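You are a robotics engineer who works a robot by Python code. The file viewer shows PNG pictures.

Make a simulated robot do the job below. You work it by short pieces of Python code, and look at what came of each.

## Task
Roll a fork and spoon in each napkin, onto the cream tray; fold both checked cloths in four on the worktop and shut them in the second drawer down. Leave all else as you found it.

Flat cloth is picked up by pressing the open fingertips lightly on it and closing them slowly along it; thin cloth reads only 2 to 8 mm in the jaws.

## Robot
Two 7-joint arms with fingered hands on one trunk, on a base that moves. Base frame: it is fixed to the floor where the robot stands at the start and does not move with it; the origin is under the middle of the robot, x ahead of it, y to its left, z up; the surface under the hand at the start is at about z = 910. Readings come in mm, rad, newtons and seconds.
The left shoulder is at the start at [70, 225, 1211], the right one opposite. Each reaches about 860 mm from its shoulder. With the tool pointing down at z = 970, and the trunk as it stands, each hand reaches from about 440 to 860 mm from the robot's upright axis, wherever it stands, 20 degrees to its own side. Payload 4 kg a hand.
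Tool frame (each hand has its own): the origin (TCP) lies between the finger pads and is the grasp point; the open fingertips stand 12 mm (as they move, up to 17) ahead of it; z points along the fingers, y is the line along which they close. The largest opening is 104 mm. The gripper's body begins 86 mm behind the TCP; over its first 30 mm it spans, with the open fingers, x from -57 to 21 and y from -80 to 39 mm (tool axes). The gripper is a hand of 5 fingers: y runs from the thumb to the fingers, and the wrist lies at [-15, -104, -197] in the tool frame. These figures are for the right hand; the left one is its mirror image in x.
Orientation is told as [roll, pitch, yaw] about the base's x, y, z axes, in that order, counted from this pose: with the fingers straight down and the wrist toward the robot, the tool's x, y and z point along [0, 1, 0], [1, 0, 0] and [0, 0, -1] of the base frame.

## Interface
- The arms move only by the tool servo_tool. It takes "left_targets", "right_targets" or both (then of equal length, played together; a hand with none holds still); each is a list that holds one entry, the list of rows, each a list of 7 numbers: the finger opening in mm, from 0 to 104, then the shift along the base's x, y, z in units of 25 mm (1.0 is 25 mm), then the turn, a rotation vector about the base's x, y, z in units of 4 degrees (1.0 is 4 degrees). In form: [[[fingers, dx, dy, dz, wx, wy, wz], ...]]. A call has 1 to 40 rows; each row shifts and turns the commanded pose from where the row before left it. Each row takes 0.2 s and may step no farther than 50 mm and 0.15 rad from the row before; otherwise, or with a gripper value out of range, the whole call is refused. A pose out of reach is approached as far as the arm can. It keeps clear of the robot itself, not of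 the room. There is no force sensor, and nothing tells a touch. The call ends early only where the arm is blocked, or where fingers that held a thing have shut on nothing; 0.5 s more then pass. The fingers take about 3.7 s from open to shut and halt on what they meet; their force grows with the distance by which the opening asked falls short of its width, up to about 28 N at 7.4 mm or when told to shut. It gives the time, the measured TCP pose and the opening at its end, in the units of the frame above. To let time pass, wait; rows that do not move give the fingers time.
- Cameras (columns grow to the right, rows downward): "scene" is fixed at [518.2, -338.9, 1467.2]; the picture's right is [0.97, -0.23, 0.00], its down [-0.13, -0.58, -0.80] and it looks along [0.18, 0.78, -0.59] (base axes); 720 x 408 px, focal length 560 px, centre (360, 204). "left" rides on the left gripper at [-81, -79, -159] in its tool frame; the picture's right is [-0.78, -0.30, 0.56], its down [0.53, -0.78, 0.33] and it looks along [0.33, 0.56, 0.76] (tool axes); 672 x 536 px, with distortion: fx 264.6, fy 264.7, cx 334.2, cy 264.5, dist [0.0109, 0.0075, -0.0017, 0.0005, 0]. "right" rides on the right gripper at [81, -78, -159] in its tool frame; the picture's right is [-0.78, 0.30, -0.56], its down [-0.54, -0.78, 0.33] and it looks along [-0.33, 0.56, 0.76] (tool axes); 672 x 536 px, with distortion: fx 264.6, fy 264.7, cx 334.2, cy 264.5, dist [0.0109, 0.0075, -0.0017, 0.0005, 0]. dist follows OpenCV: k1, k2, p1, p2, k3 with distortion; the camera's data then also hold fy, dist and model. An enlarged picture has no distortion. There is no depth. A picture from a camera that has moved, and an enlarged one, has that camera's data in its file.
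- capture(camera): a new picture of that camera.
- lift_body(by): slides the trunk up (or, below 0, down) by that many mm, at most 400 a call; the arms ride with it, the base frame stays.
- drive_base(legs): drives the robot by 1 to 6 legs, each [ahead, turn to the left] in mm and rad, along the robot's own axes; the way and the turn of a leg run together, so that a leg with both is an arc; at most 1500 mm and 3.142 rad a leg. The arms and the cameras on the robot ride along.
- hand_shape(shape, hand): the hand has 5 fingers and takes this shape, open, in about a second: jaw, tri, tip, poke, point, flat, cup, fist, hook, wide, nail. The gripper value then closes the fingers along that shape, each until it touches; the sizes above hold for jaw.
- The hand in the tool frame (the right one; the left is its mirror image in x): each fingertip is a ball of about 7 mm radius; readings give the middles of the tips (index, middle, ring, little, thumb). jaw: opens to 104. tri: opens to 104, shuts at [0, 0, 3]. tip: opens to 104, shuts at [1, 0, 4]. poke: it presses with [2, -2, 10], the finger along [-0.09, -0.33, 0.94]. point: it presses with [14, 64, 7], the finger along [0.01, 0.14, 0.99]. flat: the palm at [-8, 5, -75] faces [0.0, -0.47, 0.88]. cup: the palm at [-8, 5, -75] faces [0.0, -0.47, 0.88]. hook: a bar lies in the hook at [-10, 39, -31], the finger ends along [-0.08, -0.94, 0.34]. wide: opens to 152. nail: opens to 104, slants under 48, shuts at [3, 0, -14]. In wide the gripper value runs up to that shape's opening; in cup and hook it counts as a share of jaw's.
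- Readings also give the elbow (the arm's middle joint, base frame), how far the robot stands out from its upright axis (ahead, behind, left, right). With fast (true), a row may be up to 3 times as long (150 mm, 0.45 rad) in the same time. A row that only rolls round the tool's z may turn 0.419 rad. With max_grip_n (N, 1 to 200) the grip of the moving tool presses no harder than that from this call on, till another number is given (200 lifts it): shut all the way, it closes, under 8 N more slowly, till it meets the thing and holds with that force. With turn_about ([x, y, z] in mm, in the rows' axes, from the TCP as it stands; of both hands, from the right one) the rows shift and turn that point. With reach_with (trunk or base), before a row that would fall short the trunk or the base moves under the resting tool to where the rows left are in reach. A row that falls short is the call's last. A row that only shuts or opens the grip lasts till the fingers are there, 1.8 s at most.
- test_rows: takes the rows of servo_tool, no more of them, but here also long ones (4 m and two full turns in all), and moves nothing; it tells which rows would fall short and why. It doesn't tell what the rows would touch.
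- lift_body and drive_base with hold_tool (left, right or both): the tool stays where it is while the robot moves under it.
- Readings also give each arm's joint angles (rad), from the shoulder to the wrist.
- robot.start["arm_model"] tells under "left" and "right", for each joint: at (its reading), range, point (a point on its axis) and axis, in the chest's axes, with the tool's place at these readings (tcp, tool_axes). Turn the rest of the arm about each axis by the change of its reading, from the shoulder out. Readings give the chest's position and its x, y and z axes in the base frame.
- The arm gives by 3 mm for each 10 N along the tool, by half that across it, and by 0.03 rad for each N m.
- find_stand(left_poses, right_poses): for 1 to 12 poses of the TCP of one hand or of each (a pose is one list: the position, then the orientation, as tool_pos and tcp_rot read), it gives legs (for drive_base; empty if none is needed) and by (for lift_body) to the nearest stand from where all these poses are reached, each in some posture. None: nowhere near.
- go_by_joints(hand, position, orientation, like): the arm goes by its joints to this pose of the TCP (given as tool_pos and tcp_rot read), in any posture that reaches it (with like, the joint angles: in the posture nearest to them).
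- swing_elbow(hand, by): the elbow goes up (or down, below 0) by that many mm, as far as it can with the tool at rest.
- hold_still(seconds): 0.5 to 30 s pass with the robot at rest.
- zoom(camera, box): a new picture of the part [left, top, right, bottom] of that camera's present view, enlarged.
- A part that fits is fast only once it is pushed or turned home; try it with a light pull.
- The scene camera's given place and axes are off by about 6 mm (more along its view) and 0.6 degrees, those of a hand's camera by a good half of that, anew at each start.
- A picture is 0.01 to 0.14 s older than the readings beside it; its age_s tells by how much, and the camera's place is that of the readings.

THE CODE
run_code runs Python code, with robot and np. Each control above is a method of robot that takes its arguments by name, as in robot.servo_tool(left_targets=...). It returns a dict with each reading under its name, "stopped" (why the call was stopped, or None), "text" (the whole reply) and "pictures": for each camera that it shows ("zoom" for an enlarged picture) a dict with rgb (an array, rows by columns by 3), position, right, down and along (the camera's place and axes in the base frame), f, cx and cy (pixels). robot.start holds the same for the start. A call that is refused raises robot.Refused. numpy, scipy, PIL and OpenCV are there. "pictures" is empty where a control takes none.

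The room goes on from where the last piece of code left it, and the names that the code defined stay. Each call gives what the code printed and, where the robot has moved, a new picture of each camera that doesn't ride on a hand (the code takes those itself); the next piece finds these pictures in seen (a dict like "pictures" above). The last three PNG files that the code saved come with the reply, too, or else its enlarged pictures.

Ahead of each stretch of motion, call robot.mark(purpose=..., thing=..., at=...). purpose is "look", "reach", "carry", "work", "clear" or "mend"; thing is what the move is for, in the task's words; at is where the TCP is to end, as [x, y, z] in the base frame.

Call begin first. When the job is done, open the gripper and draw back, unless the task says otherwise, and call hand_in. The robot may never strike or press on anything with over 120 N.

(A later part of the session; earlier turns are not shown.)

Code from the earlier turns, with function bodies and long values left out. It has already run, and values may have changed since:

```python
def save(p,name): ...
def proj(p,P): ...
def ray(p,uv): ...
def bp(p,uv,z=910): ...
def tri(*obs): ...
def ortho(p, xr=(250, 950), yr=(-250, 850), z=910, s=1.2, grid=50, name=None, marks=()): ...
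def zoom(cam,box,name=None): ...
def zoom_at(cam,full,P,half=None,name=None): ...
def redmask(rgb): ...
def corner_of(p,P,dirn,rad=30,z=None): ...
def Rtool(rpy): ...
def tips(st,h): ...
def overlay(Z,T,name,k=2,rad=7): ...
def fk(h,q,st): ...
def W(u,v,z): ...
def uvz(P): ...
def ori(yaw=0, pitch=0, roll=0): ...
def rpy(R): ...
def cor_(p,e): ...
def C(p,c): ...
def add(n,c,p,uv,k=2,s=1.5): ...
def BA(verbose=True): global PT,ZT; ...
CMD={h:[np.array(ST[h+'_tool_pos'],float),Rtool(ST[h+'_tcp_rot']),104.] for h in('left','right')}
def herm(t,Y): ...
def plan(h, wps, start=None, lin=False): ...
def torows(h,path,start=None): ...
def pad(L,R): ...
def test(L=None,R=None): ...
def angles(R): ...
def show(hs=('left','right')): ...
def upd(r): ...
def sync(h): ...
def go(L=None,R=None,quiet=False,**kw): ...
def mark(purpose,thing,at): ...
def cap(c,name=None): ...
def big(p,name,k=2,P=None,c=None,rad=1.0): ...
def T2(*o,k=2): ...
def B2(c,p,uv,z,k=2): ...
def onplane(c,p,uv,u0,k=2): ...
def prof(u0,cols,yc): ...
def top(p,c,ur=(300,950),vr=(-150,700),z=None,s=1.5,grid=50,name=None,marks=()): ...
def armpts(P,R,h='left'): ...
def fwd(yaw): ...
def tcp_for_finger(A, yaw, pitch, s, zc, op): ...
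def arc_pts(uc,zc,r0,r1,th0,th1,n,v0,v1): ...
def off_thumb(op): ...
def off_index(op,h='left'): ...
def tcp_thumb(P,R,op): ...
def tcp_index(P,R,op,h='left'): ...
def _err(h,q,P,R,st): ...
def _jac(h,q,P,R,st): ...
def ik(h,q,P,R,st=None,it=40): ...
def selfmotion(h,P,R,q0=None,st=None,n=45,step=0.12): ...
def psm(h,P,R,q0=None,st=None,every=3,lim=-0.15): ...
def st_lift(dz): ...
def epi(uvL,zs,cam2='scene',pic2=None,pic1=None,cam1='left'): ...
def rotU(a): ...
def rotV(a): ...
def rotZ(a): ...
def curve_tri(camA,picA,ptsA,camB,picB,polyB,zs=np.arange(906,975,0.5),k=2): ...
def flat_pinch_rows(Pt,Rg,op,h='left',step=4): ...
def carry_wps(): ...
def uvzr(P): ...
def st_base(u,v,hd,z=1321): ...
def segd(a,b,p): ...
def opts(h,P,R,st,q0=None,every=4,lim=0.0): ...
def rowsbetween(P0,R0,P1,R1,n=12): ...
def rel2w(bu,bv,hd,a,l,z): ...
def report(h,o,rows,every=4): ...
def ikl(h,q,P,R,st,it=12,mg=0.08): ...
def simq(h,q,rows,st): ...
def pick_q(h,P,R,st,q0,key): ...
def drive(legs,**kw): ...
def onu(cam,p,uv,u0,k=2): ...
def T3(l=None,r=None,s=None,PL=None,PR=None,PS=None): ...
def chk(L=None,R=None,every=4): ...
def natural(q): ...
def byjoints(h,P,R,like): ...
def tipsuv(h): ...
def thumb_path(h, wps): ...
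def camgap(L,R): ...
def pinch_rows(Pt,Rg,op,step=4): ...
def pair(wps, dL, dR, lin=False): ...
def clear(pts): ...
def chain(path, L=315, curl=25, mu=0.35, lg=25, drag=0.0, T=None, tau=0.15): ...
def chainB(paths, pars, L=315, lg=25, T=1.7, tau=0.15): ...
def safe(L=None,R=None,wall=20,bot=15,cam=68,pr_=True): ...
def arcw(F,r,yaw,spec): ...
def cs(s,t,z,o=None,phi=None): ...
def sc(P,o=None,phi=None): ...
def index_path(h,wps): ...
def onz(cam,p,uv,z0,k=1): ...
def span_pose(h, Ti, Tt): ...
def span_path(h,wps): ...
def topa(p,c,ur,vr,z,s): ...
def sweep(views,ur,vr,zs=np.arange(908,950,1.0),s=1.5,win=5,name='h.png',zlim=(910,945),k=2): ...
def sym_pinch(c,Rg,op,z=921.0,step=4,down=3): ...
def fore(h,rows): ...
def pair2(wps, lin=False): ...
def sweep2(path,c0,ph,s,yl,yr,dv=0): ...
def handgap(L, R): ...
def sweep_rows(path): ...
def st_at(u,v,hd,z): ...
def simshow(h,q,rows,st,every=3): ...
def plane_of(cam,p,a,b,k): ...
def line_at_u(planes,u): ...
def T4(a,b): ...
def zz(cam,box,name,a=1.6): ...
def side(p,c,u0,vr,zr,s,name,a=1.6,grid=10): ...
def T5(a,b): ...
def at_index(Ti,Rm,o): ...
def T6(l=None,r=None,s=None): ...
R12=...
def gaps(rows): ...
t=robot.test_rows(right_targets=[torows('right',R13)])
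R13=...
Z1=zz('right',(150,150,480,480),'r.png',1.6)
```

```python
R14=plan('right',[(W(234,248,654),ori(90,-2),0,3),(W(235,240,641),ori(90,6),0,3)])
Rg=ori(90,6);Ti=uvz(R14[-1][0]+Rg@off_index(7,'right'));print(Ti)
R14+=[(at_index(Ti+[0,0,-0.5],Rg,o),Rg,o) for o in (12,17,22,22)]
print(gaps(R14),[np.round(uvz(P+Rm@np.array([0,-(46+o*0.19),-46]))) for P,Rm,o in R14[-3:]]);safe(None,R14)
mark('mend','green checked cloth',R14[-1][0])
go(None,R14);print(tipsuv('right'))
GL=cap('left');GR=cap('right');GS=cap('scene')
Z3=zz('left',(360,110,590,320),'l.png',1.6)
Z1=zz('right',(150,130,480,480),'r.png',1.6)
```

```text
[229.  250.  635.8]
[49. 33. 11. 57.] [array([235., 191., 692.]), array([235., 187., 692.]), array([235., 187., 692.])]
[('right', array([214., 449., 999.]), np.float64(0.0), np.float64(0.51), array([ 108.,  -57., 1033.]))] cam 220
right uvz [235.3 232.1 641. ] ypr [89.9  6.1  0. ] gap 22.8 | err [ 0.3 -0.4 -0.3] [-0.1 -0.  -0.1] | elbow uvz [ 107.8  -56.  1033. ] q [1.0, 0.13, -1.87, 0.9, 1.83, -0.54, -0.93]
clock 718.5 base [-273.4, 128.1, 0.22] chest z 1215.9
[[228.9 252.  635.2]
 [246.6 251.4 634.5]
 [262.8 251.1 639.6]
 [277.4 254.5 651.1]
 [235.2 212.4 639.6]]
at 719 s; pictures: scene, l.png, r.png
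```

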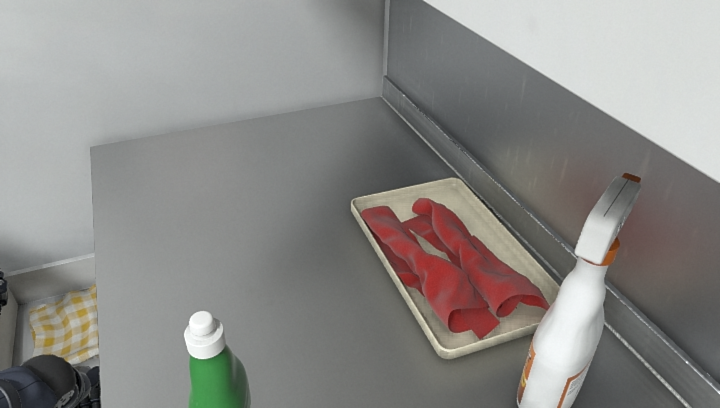

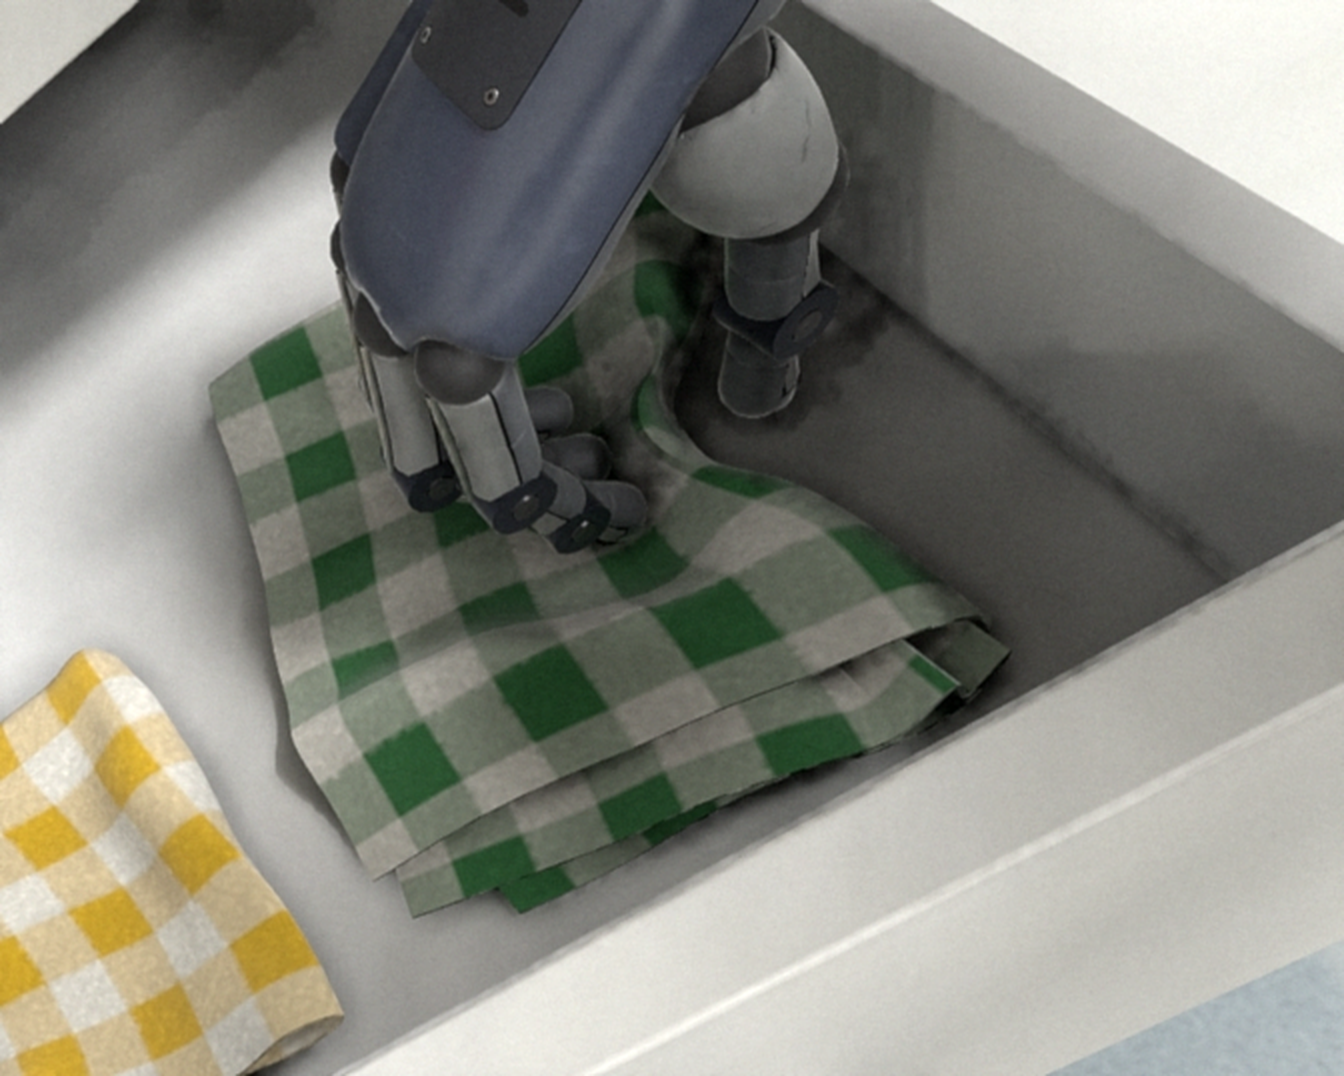

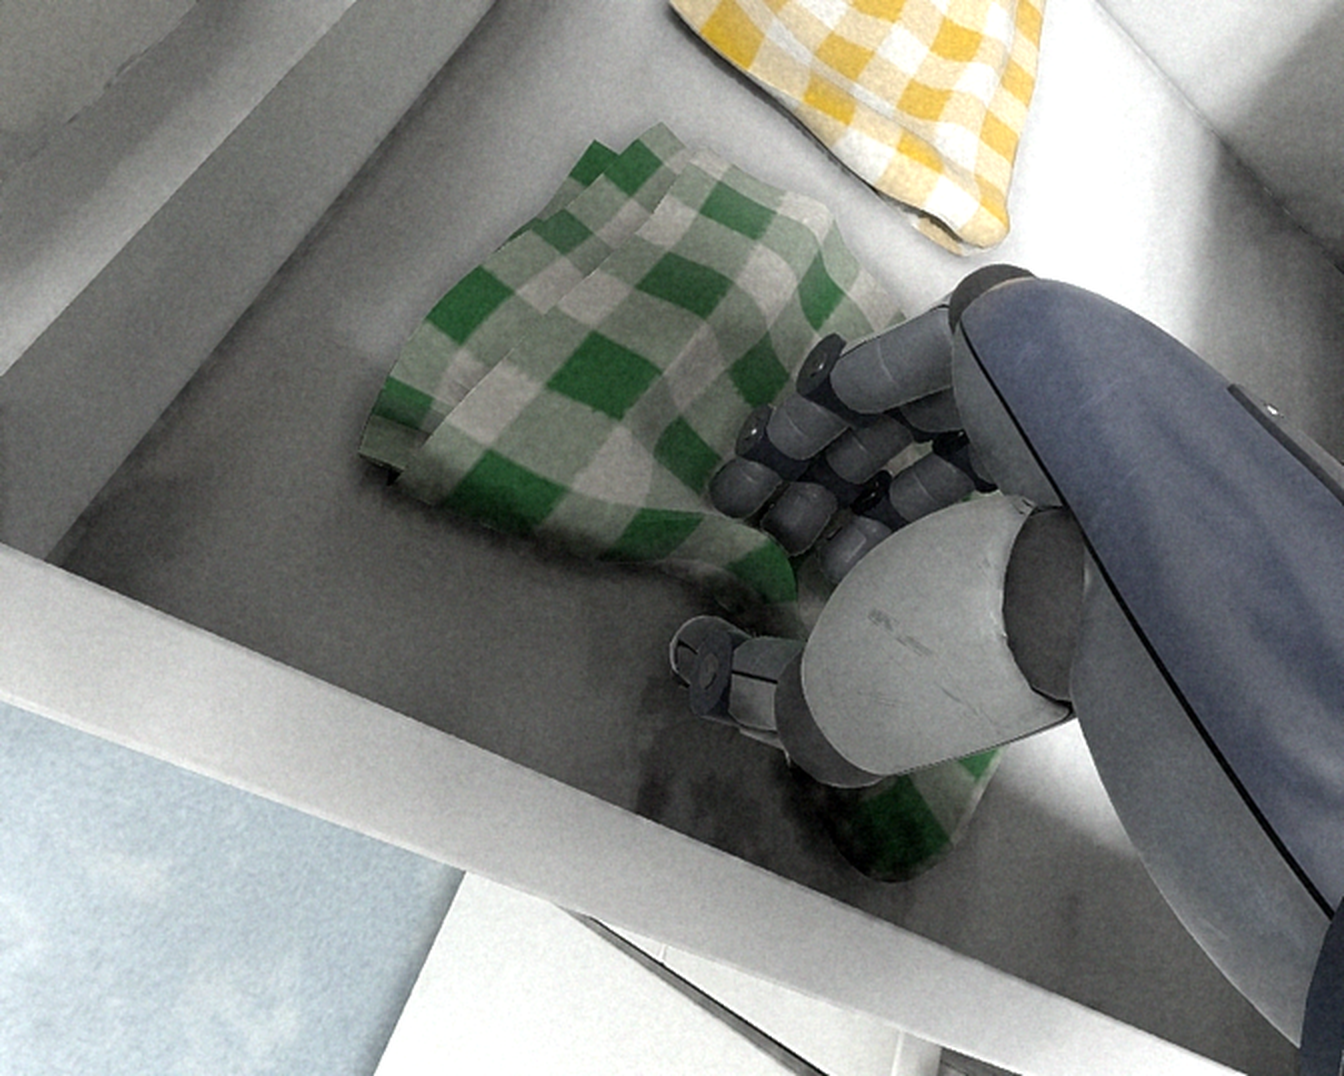

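```python
R15=span_path('right',[((229,249,639),(235,217,648),3),((229,227,640),(235,200,652),4),((229,230,672),(235,202,682),3)])
_c=CMD['right'];CMD['right']=list(R15[-1])
R15+=plan('right',[(W(226,232,770),ori(78,2),40,6)])
CMD['right']=_c
for P,Rm,o in R15: print(np.round(uvz(P)),angles(Rm),round(o,1),'knuckle',np.round(uvz(P+Rm@np.array([0,-(46+o*0.19),-46]))))
print(gaps(R15));safe(None,R15);print(handgap([CMD['left']],R15));chk(None,R15,3)
```

```text
[235. 233. 643.] [90.1  7.5  0. ] 21.1 knuckle [235. 189. 695.]
[235. 234. 645.] [90.2 10.7  0. ] 19.3 knuckle [235. 194. 699.]
[235. 234. 647.] [90.4 13.8  0. ] 18.2 knuckle [235. 197. 703.]
[235. 231. 648.] [90.5 15.6 -0. ] 17.4 knuckle [235. 196. 705.]
[235. 225. 648.] [90.6 17.4  0. ] 15.9 knuckle [235. 192. 706.]
[235. 218. 648.] [90.8 19.3 -0. ] 14.7 knuckle [235. 187. 708.]
[235. 215. 649.] [91.  21.7  0. ] 14.5 knuckle [235. 187. 710.]
[235. 216. 658.] [91.  21.6  0. ] 14.8 knuckle [235. 188. 718.]
[235. 217. 672.] [90.8 19.1  0. ] 14.8 knuckle [235. 186. 732.]
[235. 218. 680.] [90.7 17.4  0. ] 14.7 knuckle [235. 185. 739.]
[234. 219. 687.] [89.7 16.3 -0.1] 16.6 knuckle [234. 184. 745.]
[233. 221. 704.] [87.3 13.4 -0.3] 21.3 knuckle [230. 183. 760.]
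[230. 225. 725.] [84.3  9.7 -0.4] 27.4 knuckle [226. 182. 779.]
[228. 228. 747.] [81.2  6.  -0.3] 33.4 knuckle [221. 182. 798.]
[227. 231. 763.] [78.9  3.1 -0.1] 38.1 knuckle [217. 181. 812.]
[226. 232. 770.] [78.  2.  0.] 40.0 knuckle [215. 181. 818.]
[31. 30.  9. 60.]
[('right', array([203., 414., 999.]), np.float64(0.0), np.float64(0.41), array([ 150., -115., 1143.]))] cam 162
96
right
  tcp [235. 234. 647.] elb [ 117.  -29. 1050.] wr [250. 180. 863.] q [ 1.1  0.  -2.   0.9  1.7 -0.6 -0.7] m 0.45 j2 e 0.000 gaps [229. 426. 999.]
  tcp [235. 218. 648.] elb [ 121.  -24. 1060.] wr [250. 185. 869.] q [ 1.1  0.  -2.   0.9  1.7 -0.7 -0.7] m 0.43 j2 e 0.000 gaps [230. 421. 999.]
  tcp [235. 217. 672.] elb [ 132.  -36. 1079.] wr [250. 183. 893.] q [ 1.2  0.1 -2.1  1.   1.7 -0.7 -0.6] m 0.47 j2 e 0.000 gaps [221. 423. 999.]
  tcp [233. 221. 704.] elb [ 142.  -66. 1100.] wr [244. 165. 920.] q [ 1.2  0.2 -2.1  1.2  1.6 -0.6 -0.4] m 0.51 j3 e 0.000 gaps [208. 441. 999.]
  tcp [227. 231. 763.] elb [ 150. -110. 1140.] wr [223. 136. 966.] q [ 1.4  0.3 -2.1  1.5  1.4 -0.4 -0. ] m 0.48 j3 e 0.000 gaps [203. 470. 999.]
  tcp [226. 232. 770.] elb [ 150. -115. 1143.] wr [220. 134. 971.] q [ 1.4  0.3 -2.1  1.5  1.4 -0.4  0. ] m 0.48 j3 e 0.000 gaps [204. 472. 999.]
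at 719 s; pictures: none, as the robot has not moved
```

```python
mark('clear','green checked cloth',R15[-1][0])
go(None,R15)
GL=cap('left');GR=cap('right');GS=cap('scene')
top(GR,'right',(100,400),(160,600),z=630,s=2.8,grid=25,name='s.png')
Z3=zz('left',(360,110,590,320),'l.png',1.6)
Z1=zz('right',(170,200,420,420),'r.png',1.6)
```

```text
right uvz [226.  232.4 768.9] ypr [78.   2.1  0.3] gap 39.1 | err [ 0.   0.4 -1.1] [-0.1  0.3 -0. ] | elbow uvz [ 149.8 -114.7 1142. ] q [1.37, 0.32, -2.08, 1.49, 1.4, -0.38, 0.01]
clock 722.1 base [-273.4, 128.1, 0.22] chest z 1215.2
at 722 s; pictures: scene, s.png, l.png, r.png
```

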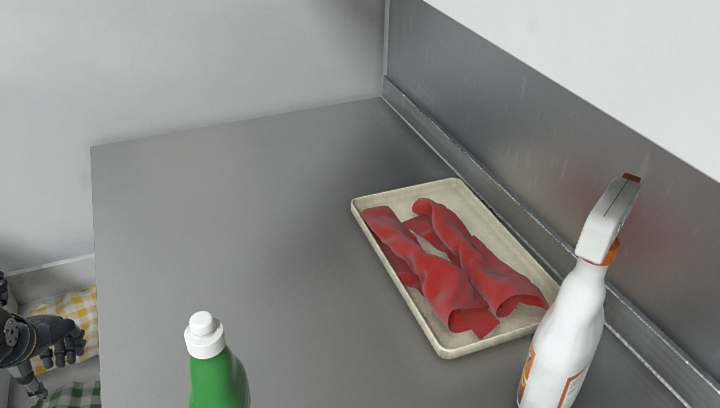

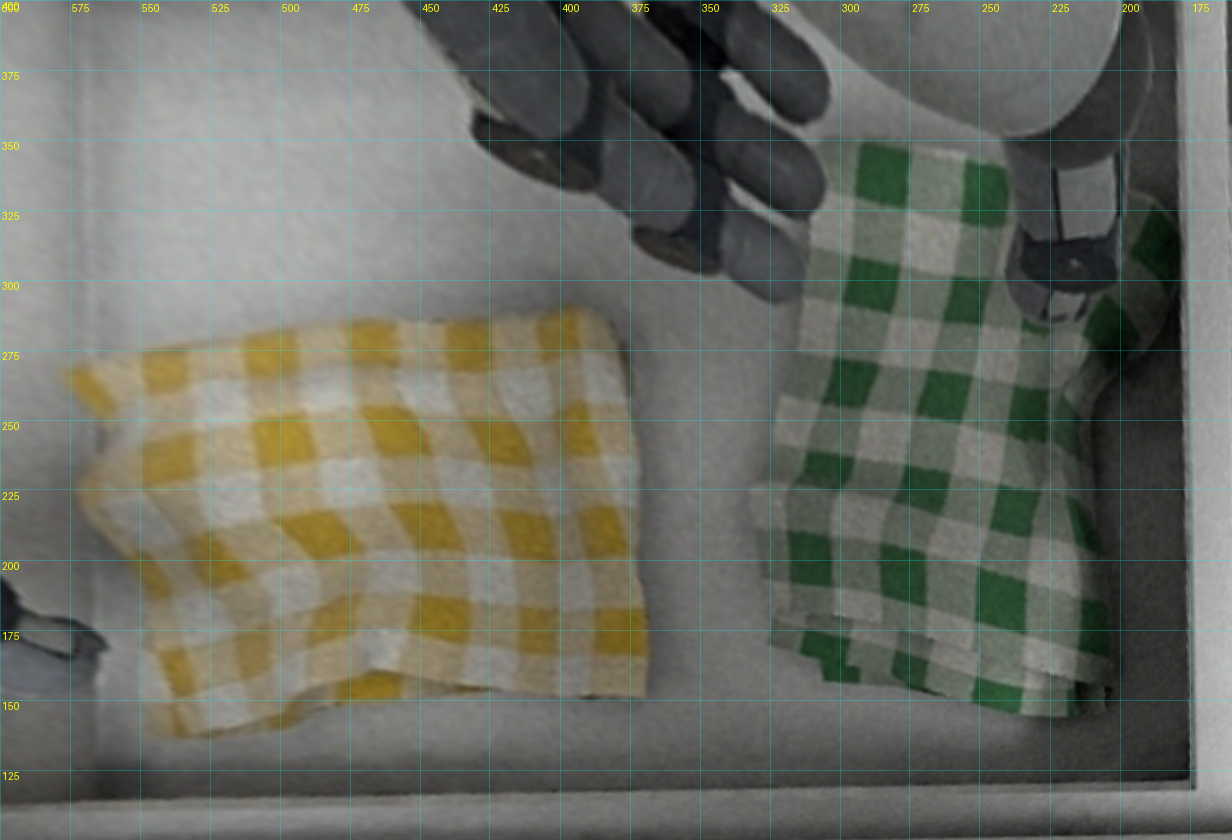

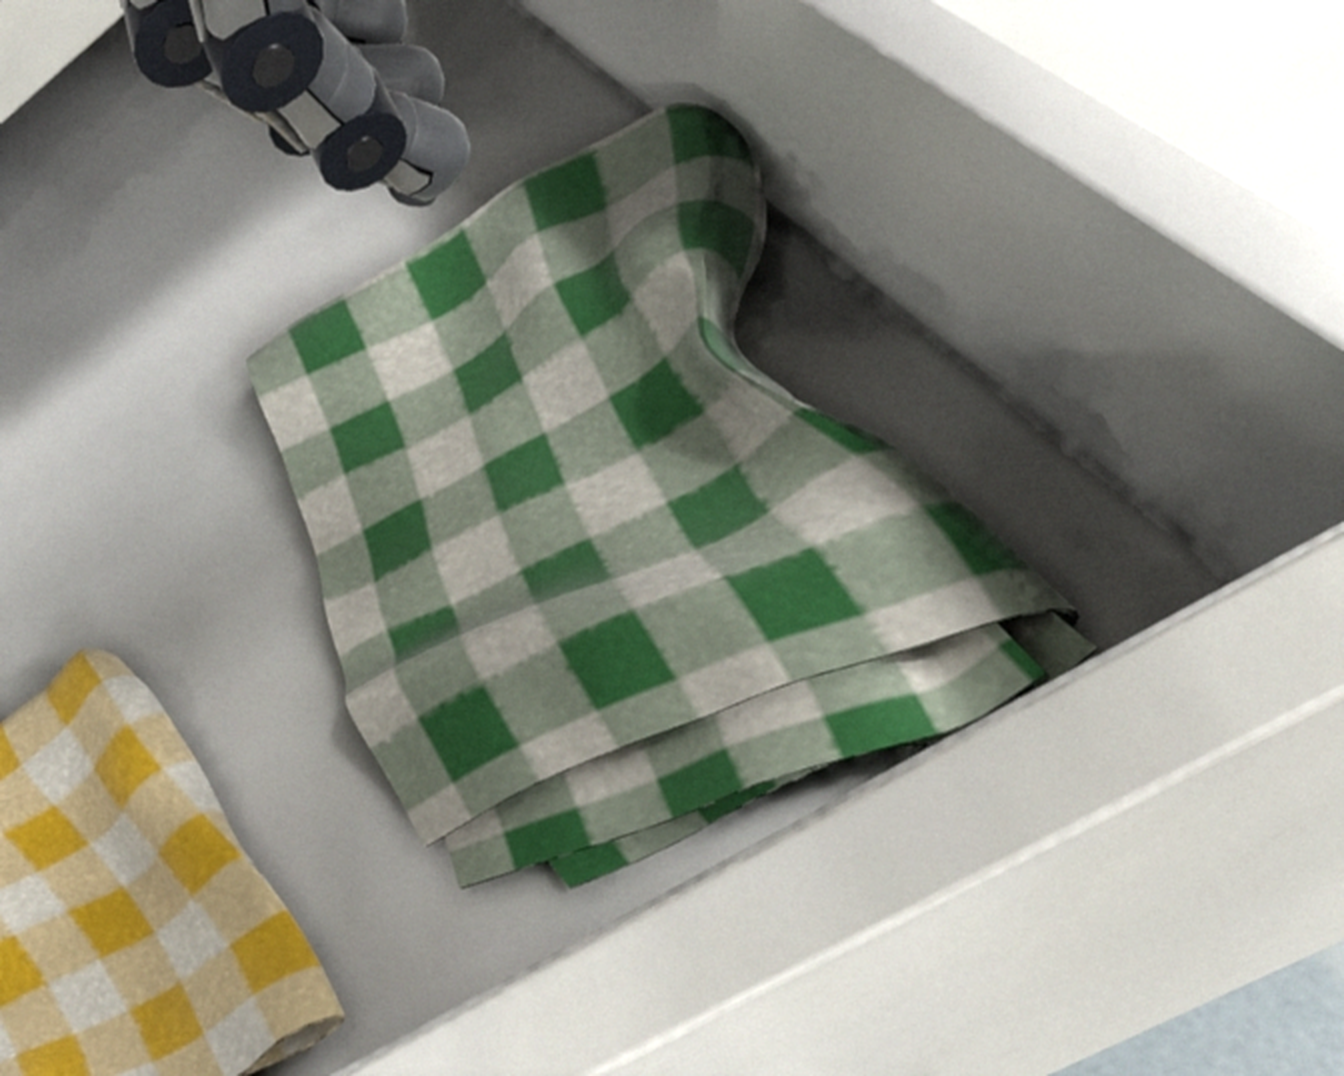

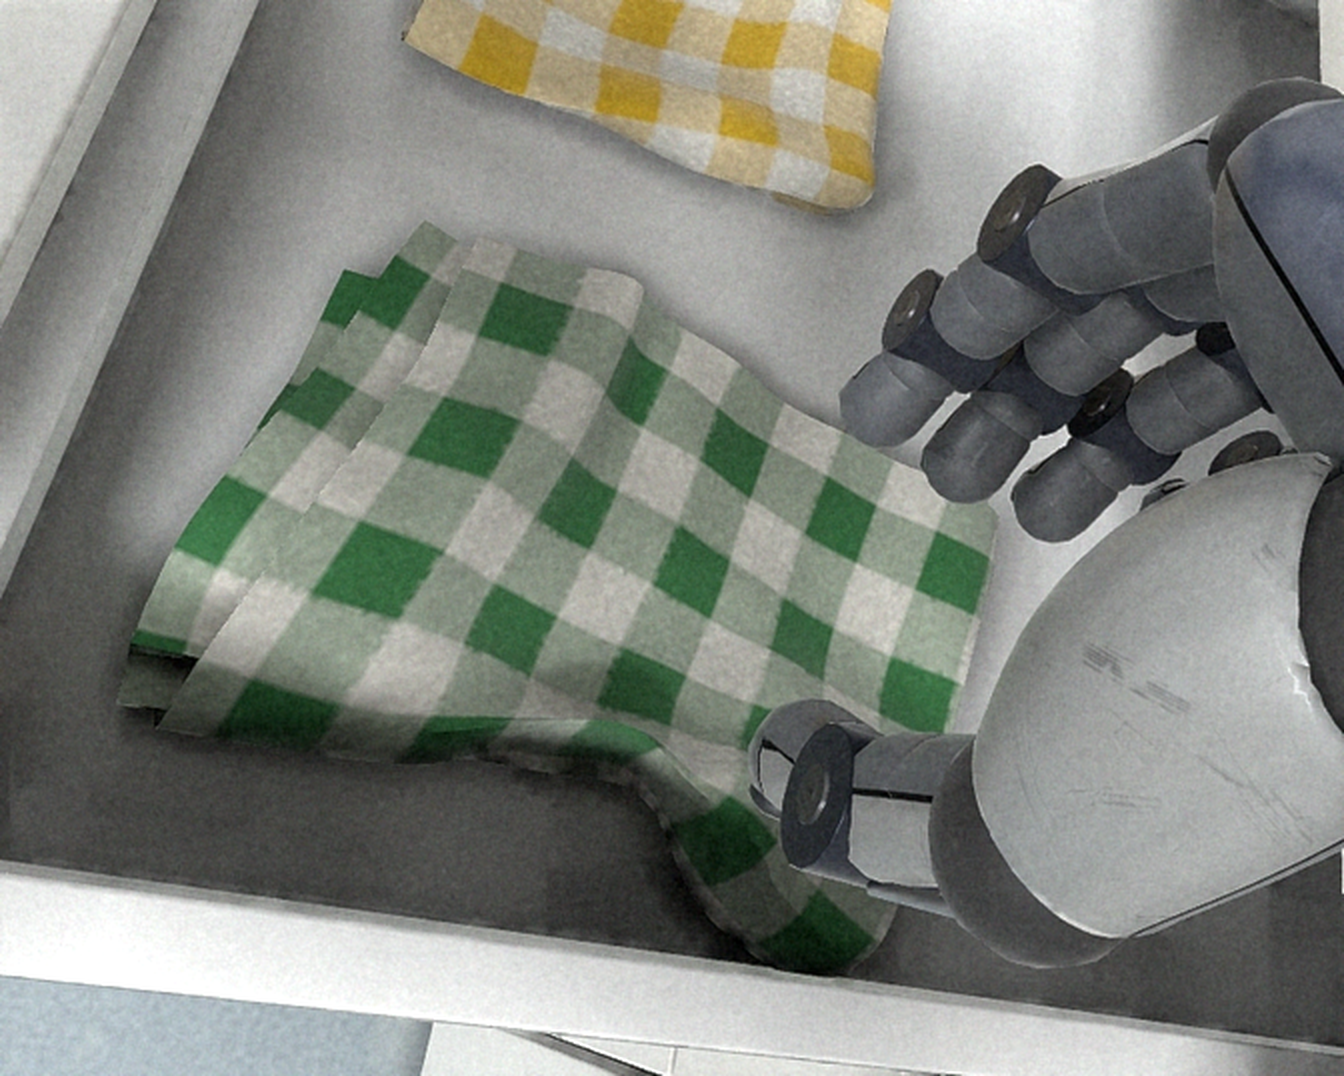

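```python
for n,a,b in [('L1 c',(428,845),(478,240)),('L2 c',(463,886),(425,221)),('L3 c',(568,886),(345,269)),('r2 a',(468,735),(525,320)),('r4 a',(615,660),(463,437)),('r6 a',(797,595),(378,570)),('r8 a',(975,535),(275,712)),('r6 b',(717,505),(512,628)),('r6 c',(657,402),(642,690)),('r4 b',(565,565),(578,503)),('r4 c',(522,470),(692,570)),('r4 d',(488,373),(803,637)),('r4 e',(447,268),(918,695)),('r2 e',(328,338),(953,572)),('r2 d',(365,437),(840,517)),('r2 c',(397,538),(735,450)),('fold mid',(720,345),(610,735)),('r8 d',(710,228),(728,838)),('r8 e',(700,135),(815,935))]:
    print(n,T6(l=a,r=b))
```

```text
L1 c (array([184.7, 329.8, 623.1]), array([0.3, 0.3]))
L2 c (array([170.4, 327.8, 625.3]), array([0.2, 0.2]))
L3 c (array([157.2, 307.9, 627. ]), array([0.2, 0.2]))
r2 a (array([198.6, 308.1, 635.6]), array([0.1, 0.1]))
r4 a (array([191.4, 273.1, 643.1]), array([0.2, 0.2]))
r6 a (array([181.5, 238.7, 646.6]), array([0.5, 0.5]))
r8 a (array([172. , 208.1, 647.5]), array([0.5, 0.5]))
r6 b (array([214.9, 236.3, 638.4]), array([0.1, 0.1]))
r6 c (array([248.8, 230.6, 637.4]), array([0.1, 0.1]))
r4 b (array([222.9, 268.4, 637.7]), array([0.4, 0.4]))
r4 c (array([256.7, 262.3, 633.4]), array([0.2, 0.2]))
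r4 d (array([290.7, 254. , 632.7]), array([0.3, 0.3]))
r4 e (array([323. , 246.1, 640.9]), array([0.1, 0.1]))
r2 e (array([329.6, 281. , 639.9]), array([0.4, 0.4]))
r2 d (array([295.6, 287.8, 633.8]), array([0.1, 0.1]))
r2 c (array([261.6, 296. , 632.5]), array([0.1, 0.1]))
fold mid (array([237.2, 217.6, 656.6]), array([1.3, 1.3]))
r8 d (array([268.8, 202. , 655.6]), array([0.1, 0.1]))
r8 e (array([297.7, 186.8, 651.3]), array([0.9, 0.9]))
at 722 s; pictures: none, as the robot has not moved
```

```python
R16=plan('right',[(W(250,246,690),ori(88,-0.5),42,4),(W(256,247,660),ori(90,-0.5),42,2)])
_c=CMD['right'];CMD['right']=list(R16[-1])
R16+=span_path('right',[((250,275,636),(256,217,637),2),((250,275,633.3),(256,210,633.3),3),((250,288,633.3),(256,223,633.3),4),((250,288,660),(256,223,660),3)])
CMD['right']=list(R16[-1])
R16+=plan('right',[(W(224,215,790),ori(72,0),50,6)])
CMD['right']=_c
for P,Rm,o in R16[5:16]: print(np.round(uvz(P)),angles(Rm),round(o,1),'knuckle',np.round(uvz(P+Rm@np.array([0,-(46+o*0.19),-46]))))
print(gaps(R16));safe(None,R16);print(handgap([CMD['left']],R16));chk(None,R16,3)
```

```text
[256. 247. 660.] [90.  -0.5 -0. ] 42.0 knuckle [256. 193. 706.]
[256. 247. 651.] [90.  -0.2  0. ] 42.3 knuckle [256. 193. 696.]
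[256. 246. 640.] [90.  -0.1  0. ] 43.0 knuckle [256. 192. 686.]
[256. 245. 638.] [90.  -0.6  0. ] 45.2 knuckle [256. 190. 684.]
[256. 244. 637.] [90.  -0.9 -0. ] 48.4 knuckle [256. 188. 682.]
[256. 243. 637.] [90. -1.  0.] 50.0 knuckle [256. 187. 682.]
[256. 245. 637.] [90. -1.  0.] 50.0 knuckle [256. 189. 682.]
[256. 249. 637.] [90. -1.  0.] 50.0 knuckle [256. 193. 682.]
[256. 254. 637.] [90. -1.  0.] 50.0 knuckle [256. 198. 682.]
[256. 256. 637.] [90. -1.  0.] 50.0 knuckle [256. 200. 682.]
[256. 256. 644.] [90. -1.  0.] 50.0 knuckle [256. 200. 689.]
[22. 10. 15. 61.]
[('right', array([195., 458., 999.]), np.float64(0.0), np.float64(0.31), array([ 152., -134., 1171.]))] cam 166
97
right
  tcp [244. 243. 712.] elb [ 132.  -93. 1079.] wr [251. 138. 909.] q [ 1.2  0.2 -1.9  1.2  1.8 -0.4 -0.7] m 0.63 j3 e 0.000 gaps [197. 468. 999.]
  tcp [256. 247. 660.] elb [ 105.  -58. 1028.] wr [271. 141. 856.] q [ 1.   0.1 -1.8  0.8  2.  -0.6 -1.2] m 0.54 j2 e 0.000 gaps [204. 465. 999.]
  tcp [256. 245. 638.] elb [  94.  -43. 1013.] wr [271. 139. 834.] q [ 0.9  0.1 -1.7  0.7  2.  -0.6 -1.3] m 0.49 j2 e 0.000 gaps [212. 467. 999.]
  tcp [256. 245. 637.] elb [  92.  -43. 1011.] wr [271. 137. 832.] q [ 0.9  0.1 -1.7  0.7  2.  -0.6 -1.3] m 0.49 j2 e 0.000 gaps [212. 469. 999.]
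  tcp [256. 256. 637.] elb [  91.  -31. 1011.] wr [271. 148. 832.] q [ 0.9  0.1 -1.7  0.7  2.  -0.6 -1.3] m 0.45 j2 e 0.000 gaps [219. 458. 999.]
  tcp [256. 256. 664.] elb [ 105.  -53. 1028.] wr [271. 148. 859.] q [ 1.   0.1 -1.7  0.8  2.  -0.6 -1.1] m 0.52 j2 e 0.000 gaps [207. 458. 999.]
  tcp [240. 235. 727.] elb [ 142. -102. 1108.] wr [238. 128. 923.] q [ 1.3  0.3 -2.1  1.3  1.7 -0.3 -0.4] m 0.50 j3 e 0.000 gaps [195. 478. 999.]
  tcp [224. 215. 790.] elb [ 152. -134. 1171.] wr [206. 111. 987.] q [ 1.5  0.4 -2.2  1.6  1.1 -0.3  0.5] m 0.40 j3 e 0.000 gaps [206. 495. 999.]
at 722 s; pictures: none, as the robot has not moved
```

```python
R16=plan('right',[(W(252,246,690),ori(82,-0.5),42,4),(W(258,247,660),ori(82,-0.5),42,2)])
_c=CMD['right'];CMD['right']=list(R16[-1])
R16+=span_path('right',[((256,275,636),(254,217,637),2),((256,275,633.3),(253,210,633.3),3),((256,288,633.3),(253,223,633.3),4),((256,288,660),(253,223,660),3)])
CMD['right']=list(R16[-1])
R16+=plan('right',[(W(224,215,790),ori(68,0),50,6)])
CMD['right']=_c
print(gaps(R16));safe(None,R16);print(handgap([CMD['left']],R16))
assert gaps(R16).min()>=14
mark('work','green checked cloth',R16[14][0])
go(None,R16[:15],quiet=True)
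mark('clear','green checked cloth',R16[-1][0])
go(None,R16[15:])
GL=cap('left');GR=cap('right');GS=cap('scene')
top(GR,'right',(100,400),(160,600),z=630,s=2.8,grid=25,name='s.png')
Z3=zz('left',(360,110,590,320),'l.png',1.6)
Z1=zz('right',(160,200,410,420),'r.png',1.6)
```

```text
[21. 23. 15. 55.]
[('right', array([198., 459., 999.]), np.float64(0.0), np.float64(0.34), array([ 145., -146., 1150.]))] cam 159
98
STOPPED stopped in row 4 (right hand): the held thing left the tool; the commanded pose is now the measured one
clock: 726.7
left_tool_pos: [68.6, 397.0, 784.0]
left_tcp_rot: [-0.002, -0.051, 0.127]
left_finger_gap: 45.1
left_shape: jaw
left_fingertips: [[-6.0, 29.3, 4.1], [11.7, 29.5, 4.1], [27.0, 31.3, -0.5], [42.6, 32.2, -12.0], [-0.6, -31.2, 3.0]]
left_joint angles: [-0.237, 0.468, -0.33, 2.218, 0.051, -1.178, 0.475]
left_elbow: [-339.0, 488.0, 922.0]
right_tool_pos: [222.8, 285.1, 664.2]
right_tcp_rot: [0.002, -0.014, 1.559]
right_finger_gap: 46.0
right_shape: jaw
right_fingertips: [[6.5, 31.7, 3.1], [-11.1, 31.6, 3.9], [-28.0, 32.4, -0.9], [-42.3, 34.7, -11.9], [0.0, -32.8, 3.3]]
right_joint angles: [1.0, 0.155, -1.806, 0.929, 1.841, -0.445, -0.862]
right_elbow: [116.0, -50.0, 1033.0]
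right joints allow a turn about the tool's z of: [0.0, -0.524]
trunk travel left (down, up): [-710.0, 230.0]
robot x, y, heading: [-273.4, 128.1, 0.22]
stands out: [590.0, 270.0, 440.0, 330.0]
chest position: [-276.2, 124.9, 1215.2]
chest axes: [[0.9756, 0.2196, -0.0002], [-0.2196, 0.9756, 0.0], [0.0002, 0.0, 1.0]]
stopped in row 4 (right hand): the held thing left the tool; the commanded pose is now the measured one
left uvz [117.8 385.3 784. ] ypr [ 0.1 -2.9 -0.1] gap 45.1 | err [-0.2  0.3 -1. ] [-0.1  0.1  0.1] | elbow uvz [-275.2  526.6  922. ] q [-0.24, 0.47, -0.33, 2.22, 0.05, -1.18, 0.48]
right uvz [256.8 254.9 664.2] ypr [82.1 -0.8  0.1] gap 46.0 | err [  32.8   39.9 -125.8] [ 0.8  0.  14.1] | elbow uvz [ 108.8  -64.1 1033. ] q [1.0, 0.16, -1.81, 0.93, 1.84, -0.44, -0.86]
clock 726.7 base [-273.4, 128.1, 0.22] chest z 1215.2
Traceback (most recent call last):
  File "code341", line 12, in <module>
    go(None,R16[15:])
    ~~^^^^^^^^^^^^^^^
  File "code9", line 58, in go
    print('STOPPED',r['stopped']);print(r['text']);show();raise RuntimeError('stopped')
                                                          ^^^^^^^^^^^^^^^^^^^^^^^^^^^^^
RuntimeError: stopped
at 727 s; pictures: scene
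```

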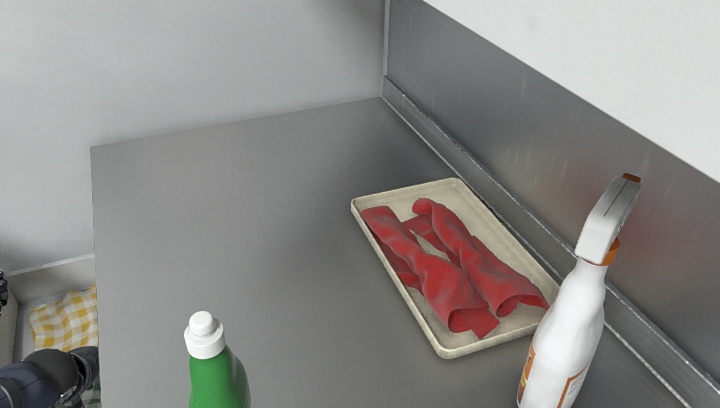

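```python
sync('right');CMD['right'][2]=46.0
GL=cap('left');GR=cap('right');GS=cap('scene')
top(GR,'right',(100,400),(160,450),z=630,s=2.8,grid=25,name='s.png')
Z3=zz('left',(360,110,590,320),'l.png',1.6)
Z1=zz('right',(130,150,480,480),'r.png',1.6)
```

```text
at 727 s; pictures: s.png, l.png, r.png
```

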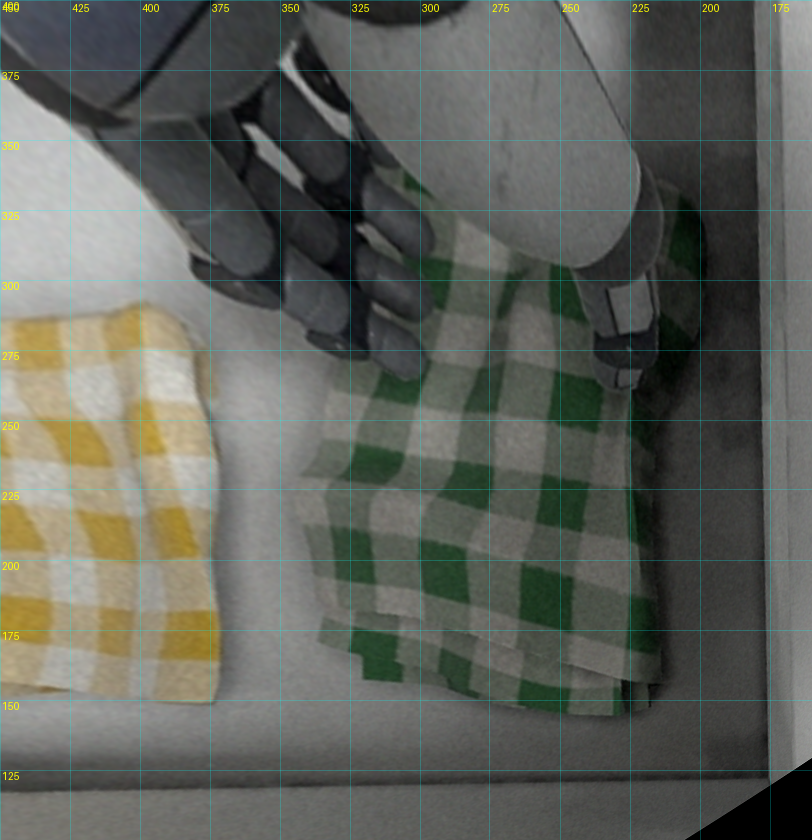

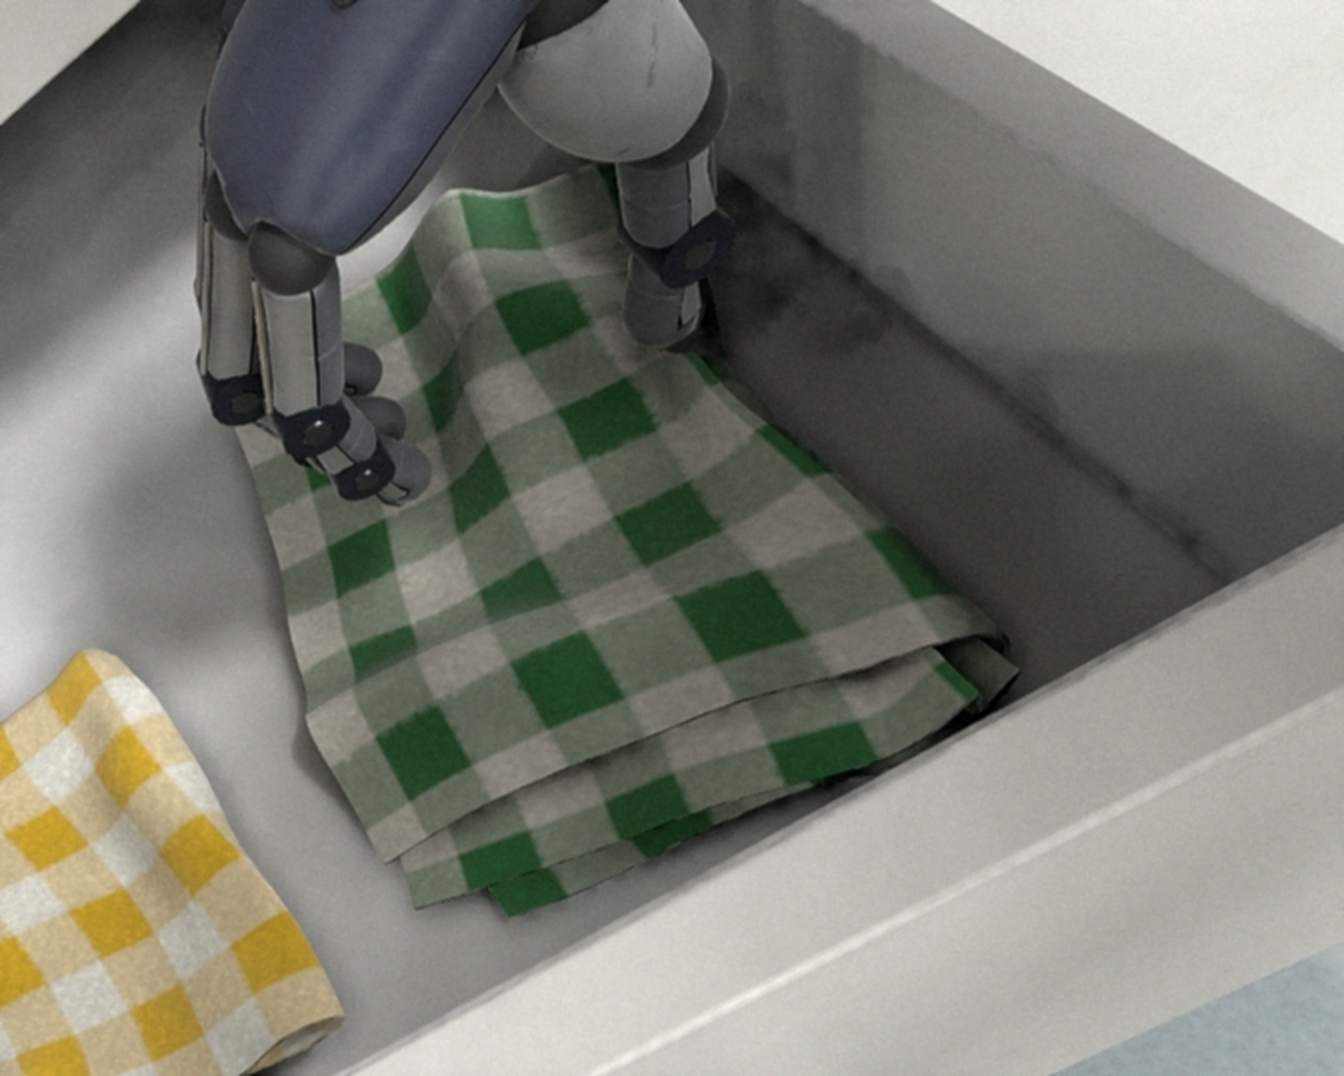

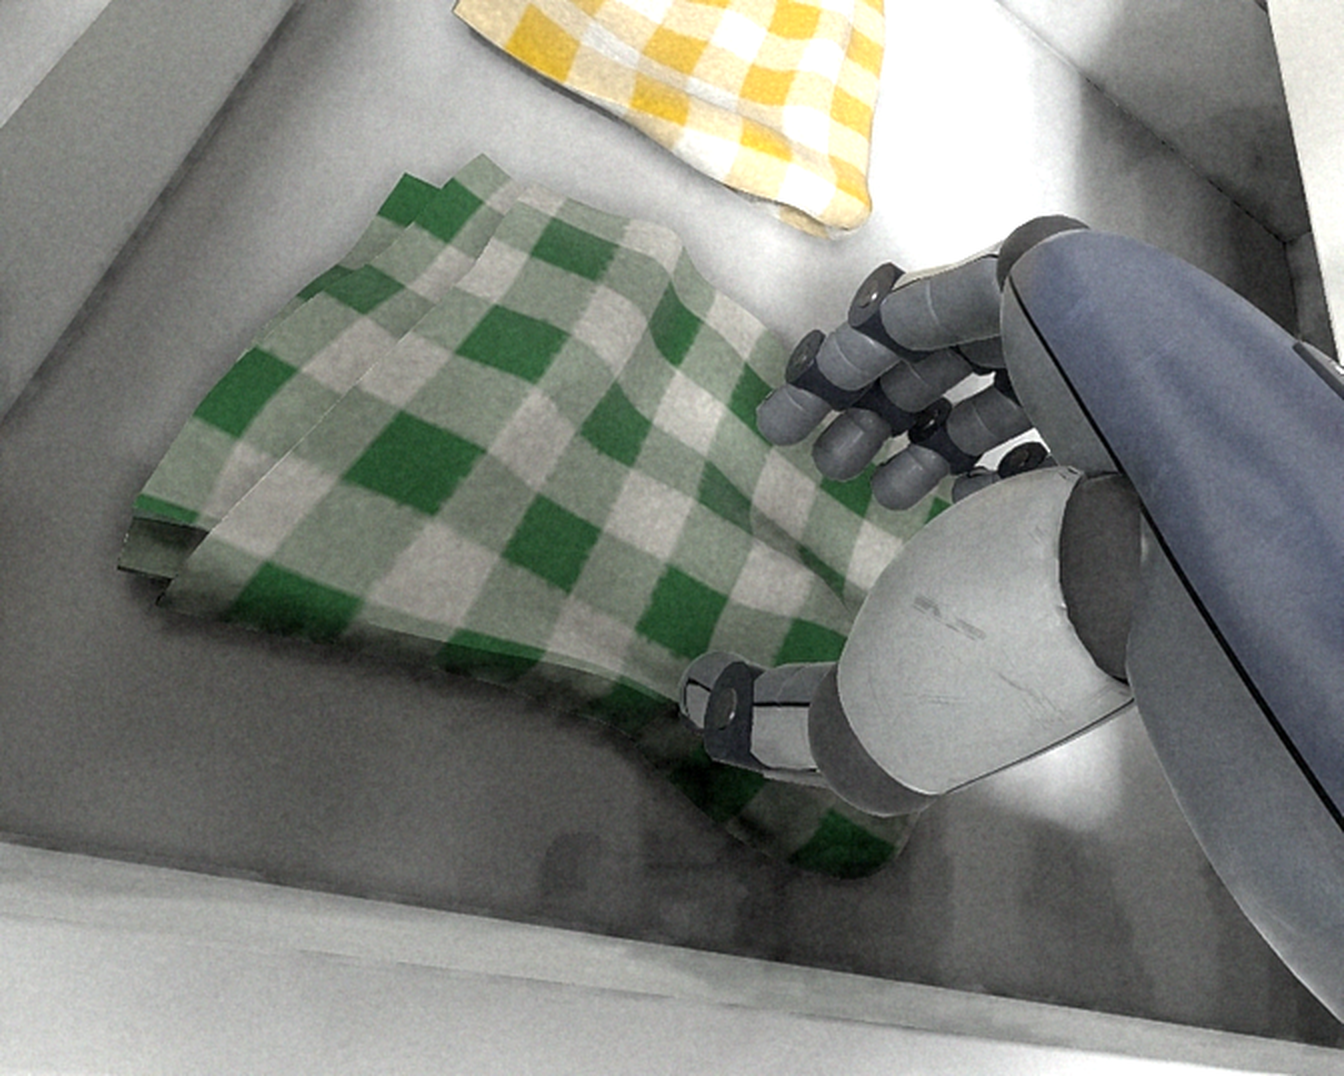

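```python
R17=plan('right',[(W(224,215,790),ori(68,0),46,6)])
print(gaps(R17));safe(None,R17)
mark('clear','green checked cloth',R17[-1][0])
go(None,R17)
GL=cap('left');GR=cap('right');GS=cap('scene')
top(GR,'right',(100,400),(160,600),z=630,s=2.8,grid=25,name='s.png')
Z3=zz('left',(360,110,590,320),'l.png',1.6)
Z1=zz('right',(150,220,390,420),'r.png',1.6)
```

```text
[21. 27. 30. 83.]
[('right', array([199., 462., 999.]), np.float64(0.0), np.float64(0.42), array([ 142., -150., 1143.]))] cam 159
right uvz [224.  214.8 790.4] ypr [68.   0.1 -0.4] gap 45.3 | err [-0.  -0.2  0.4] [-0.2 -0.4 -0. ] | elbow uvz [ 134.2 -158.1 1126. ] q [1.29, 0.45, -1.92, 1.65, 0.97, -0.52, 0.43]
clock 728.5 base [-273.4, 128.1, 0.22] chest z 1216.1
at 728 s; pictures: scene, s.png, l.png, r.png
```

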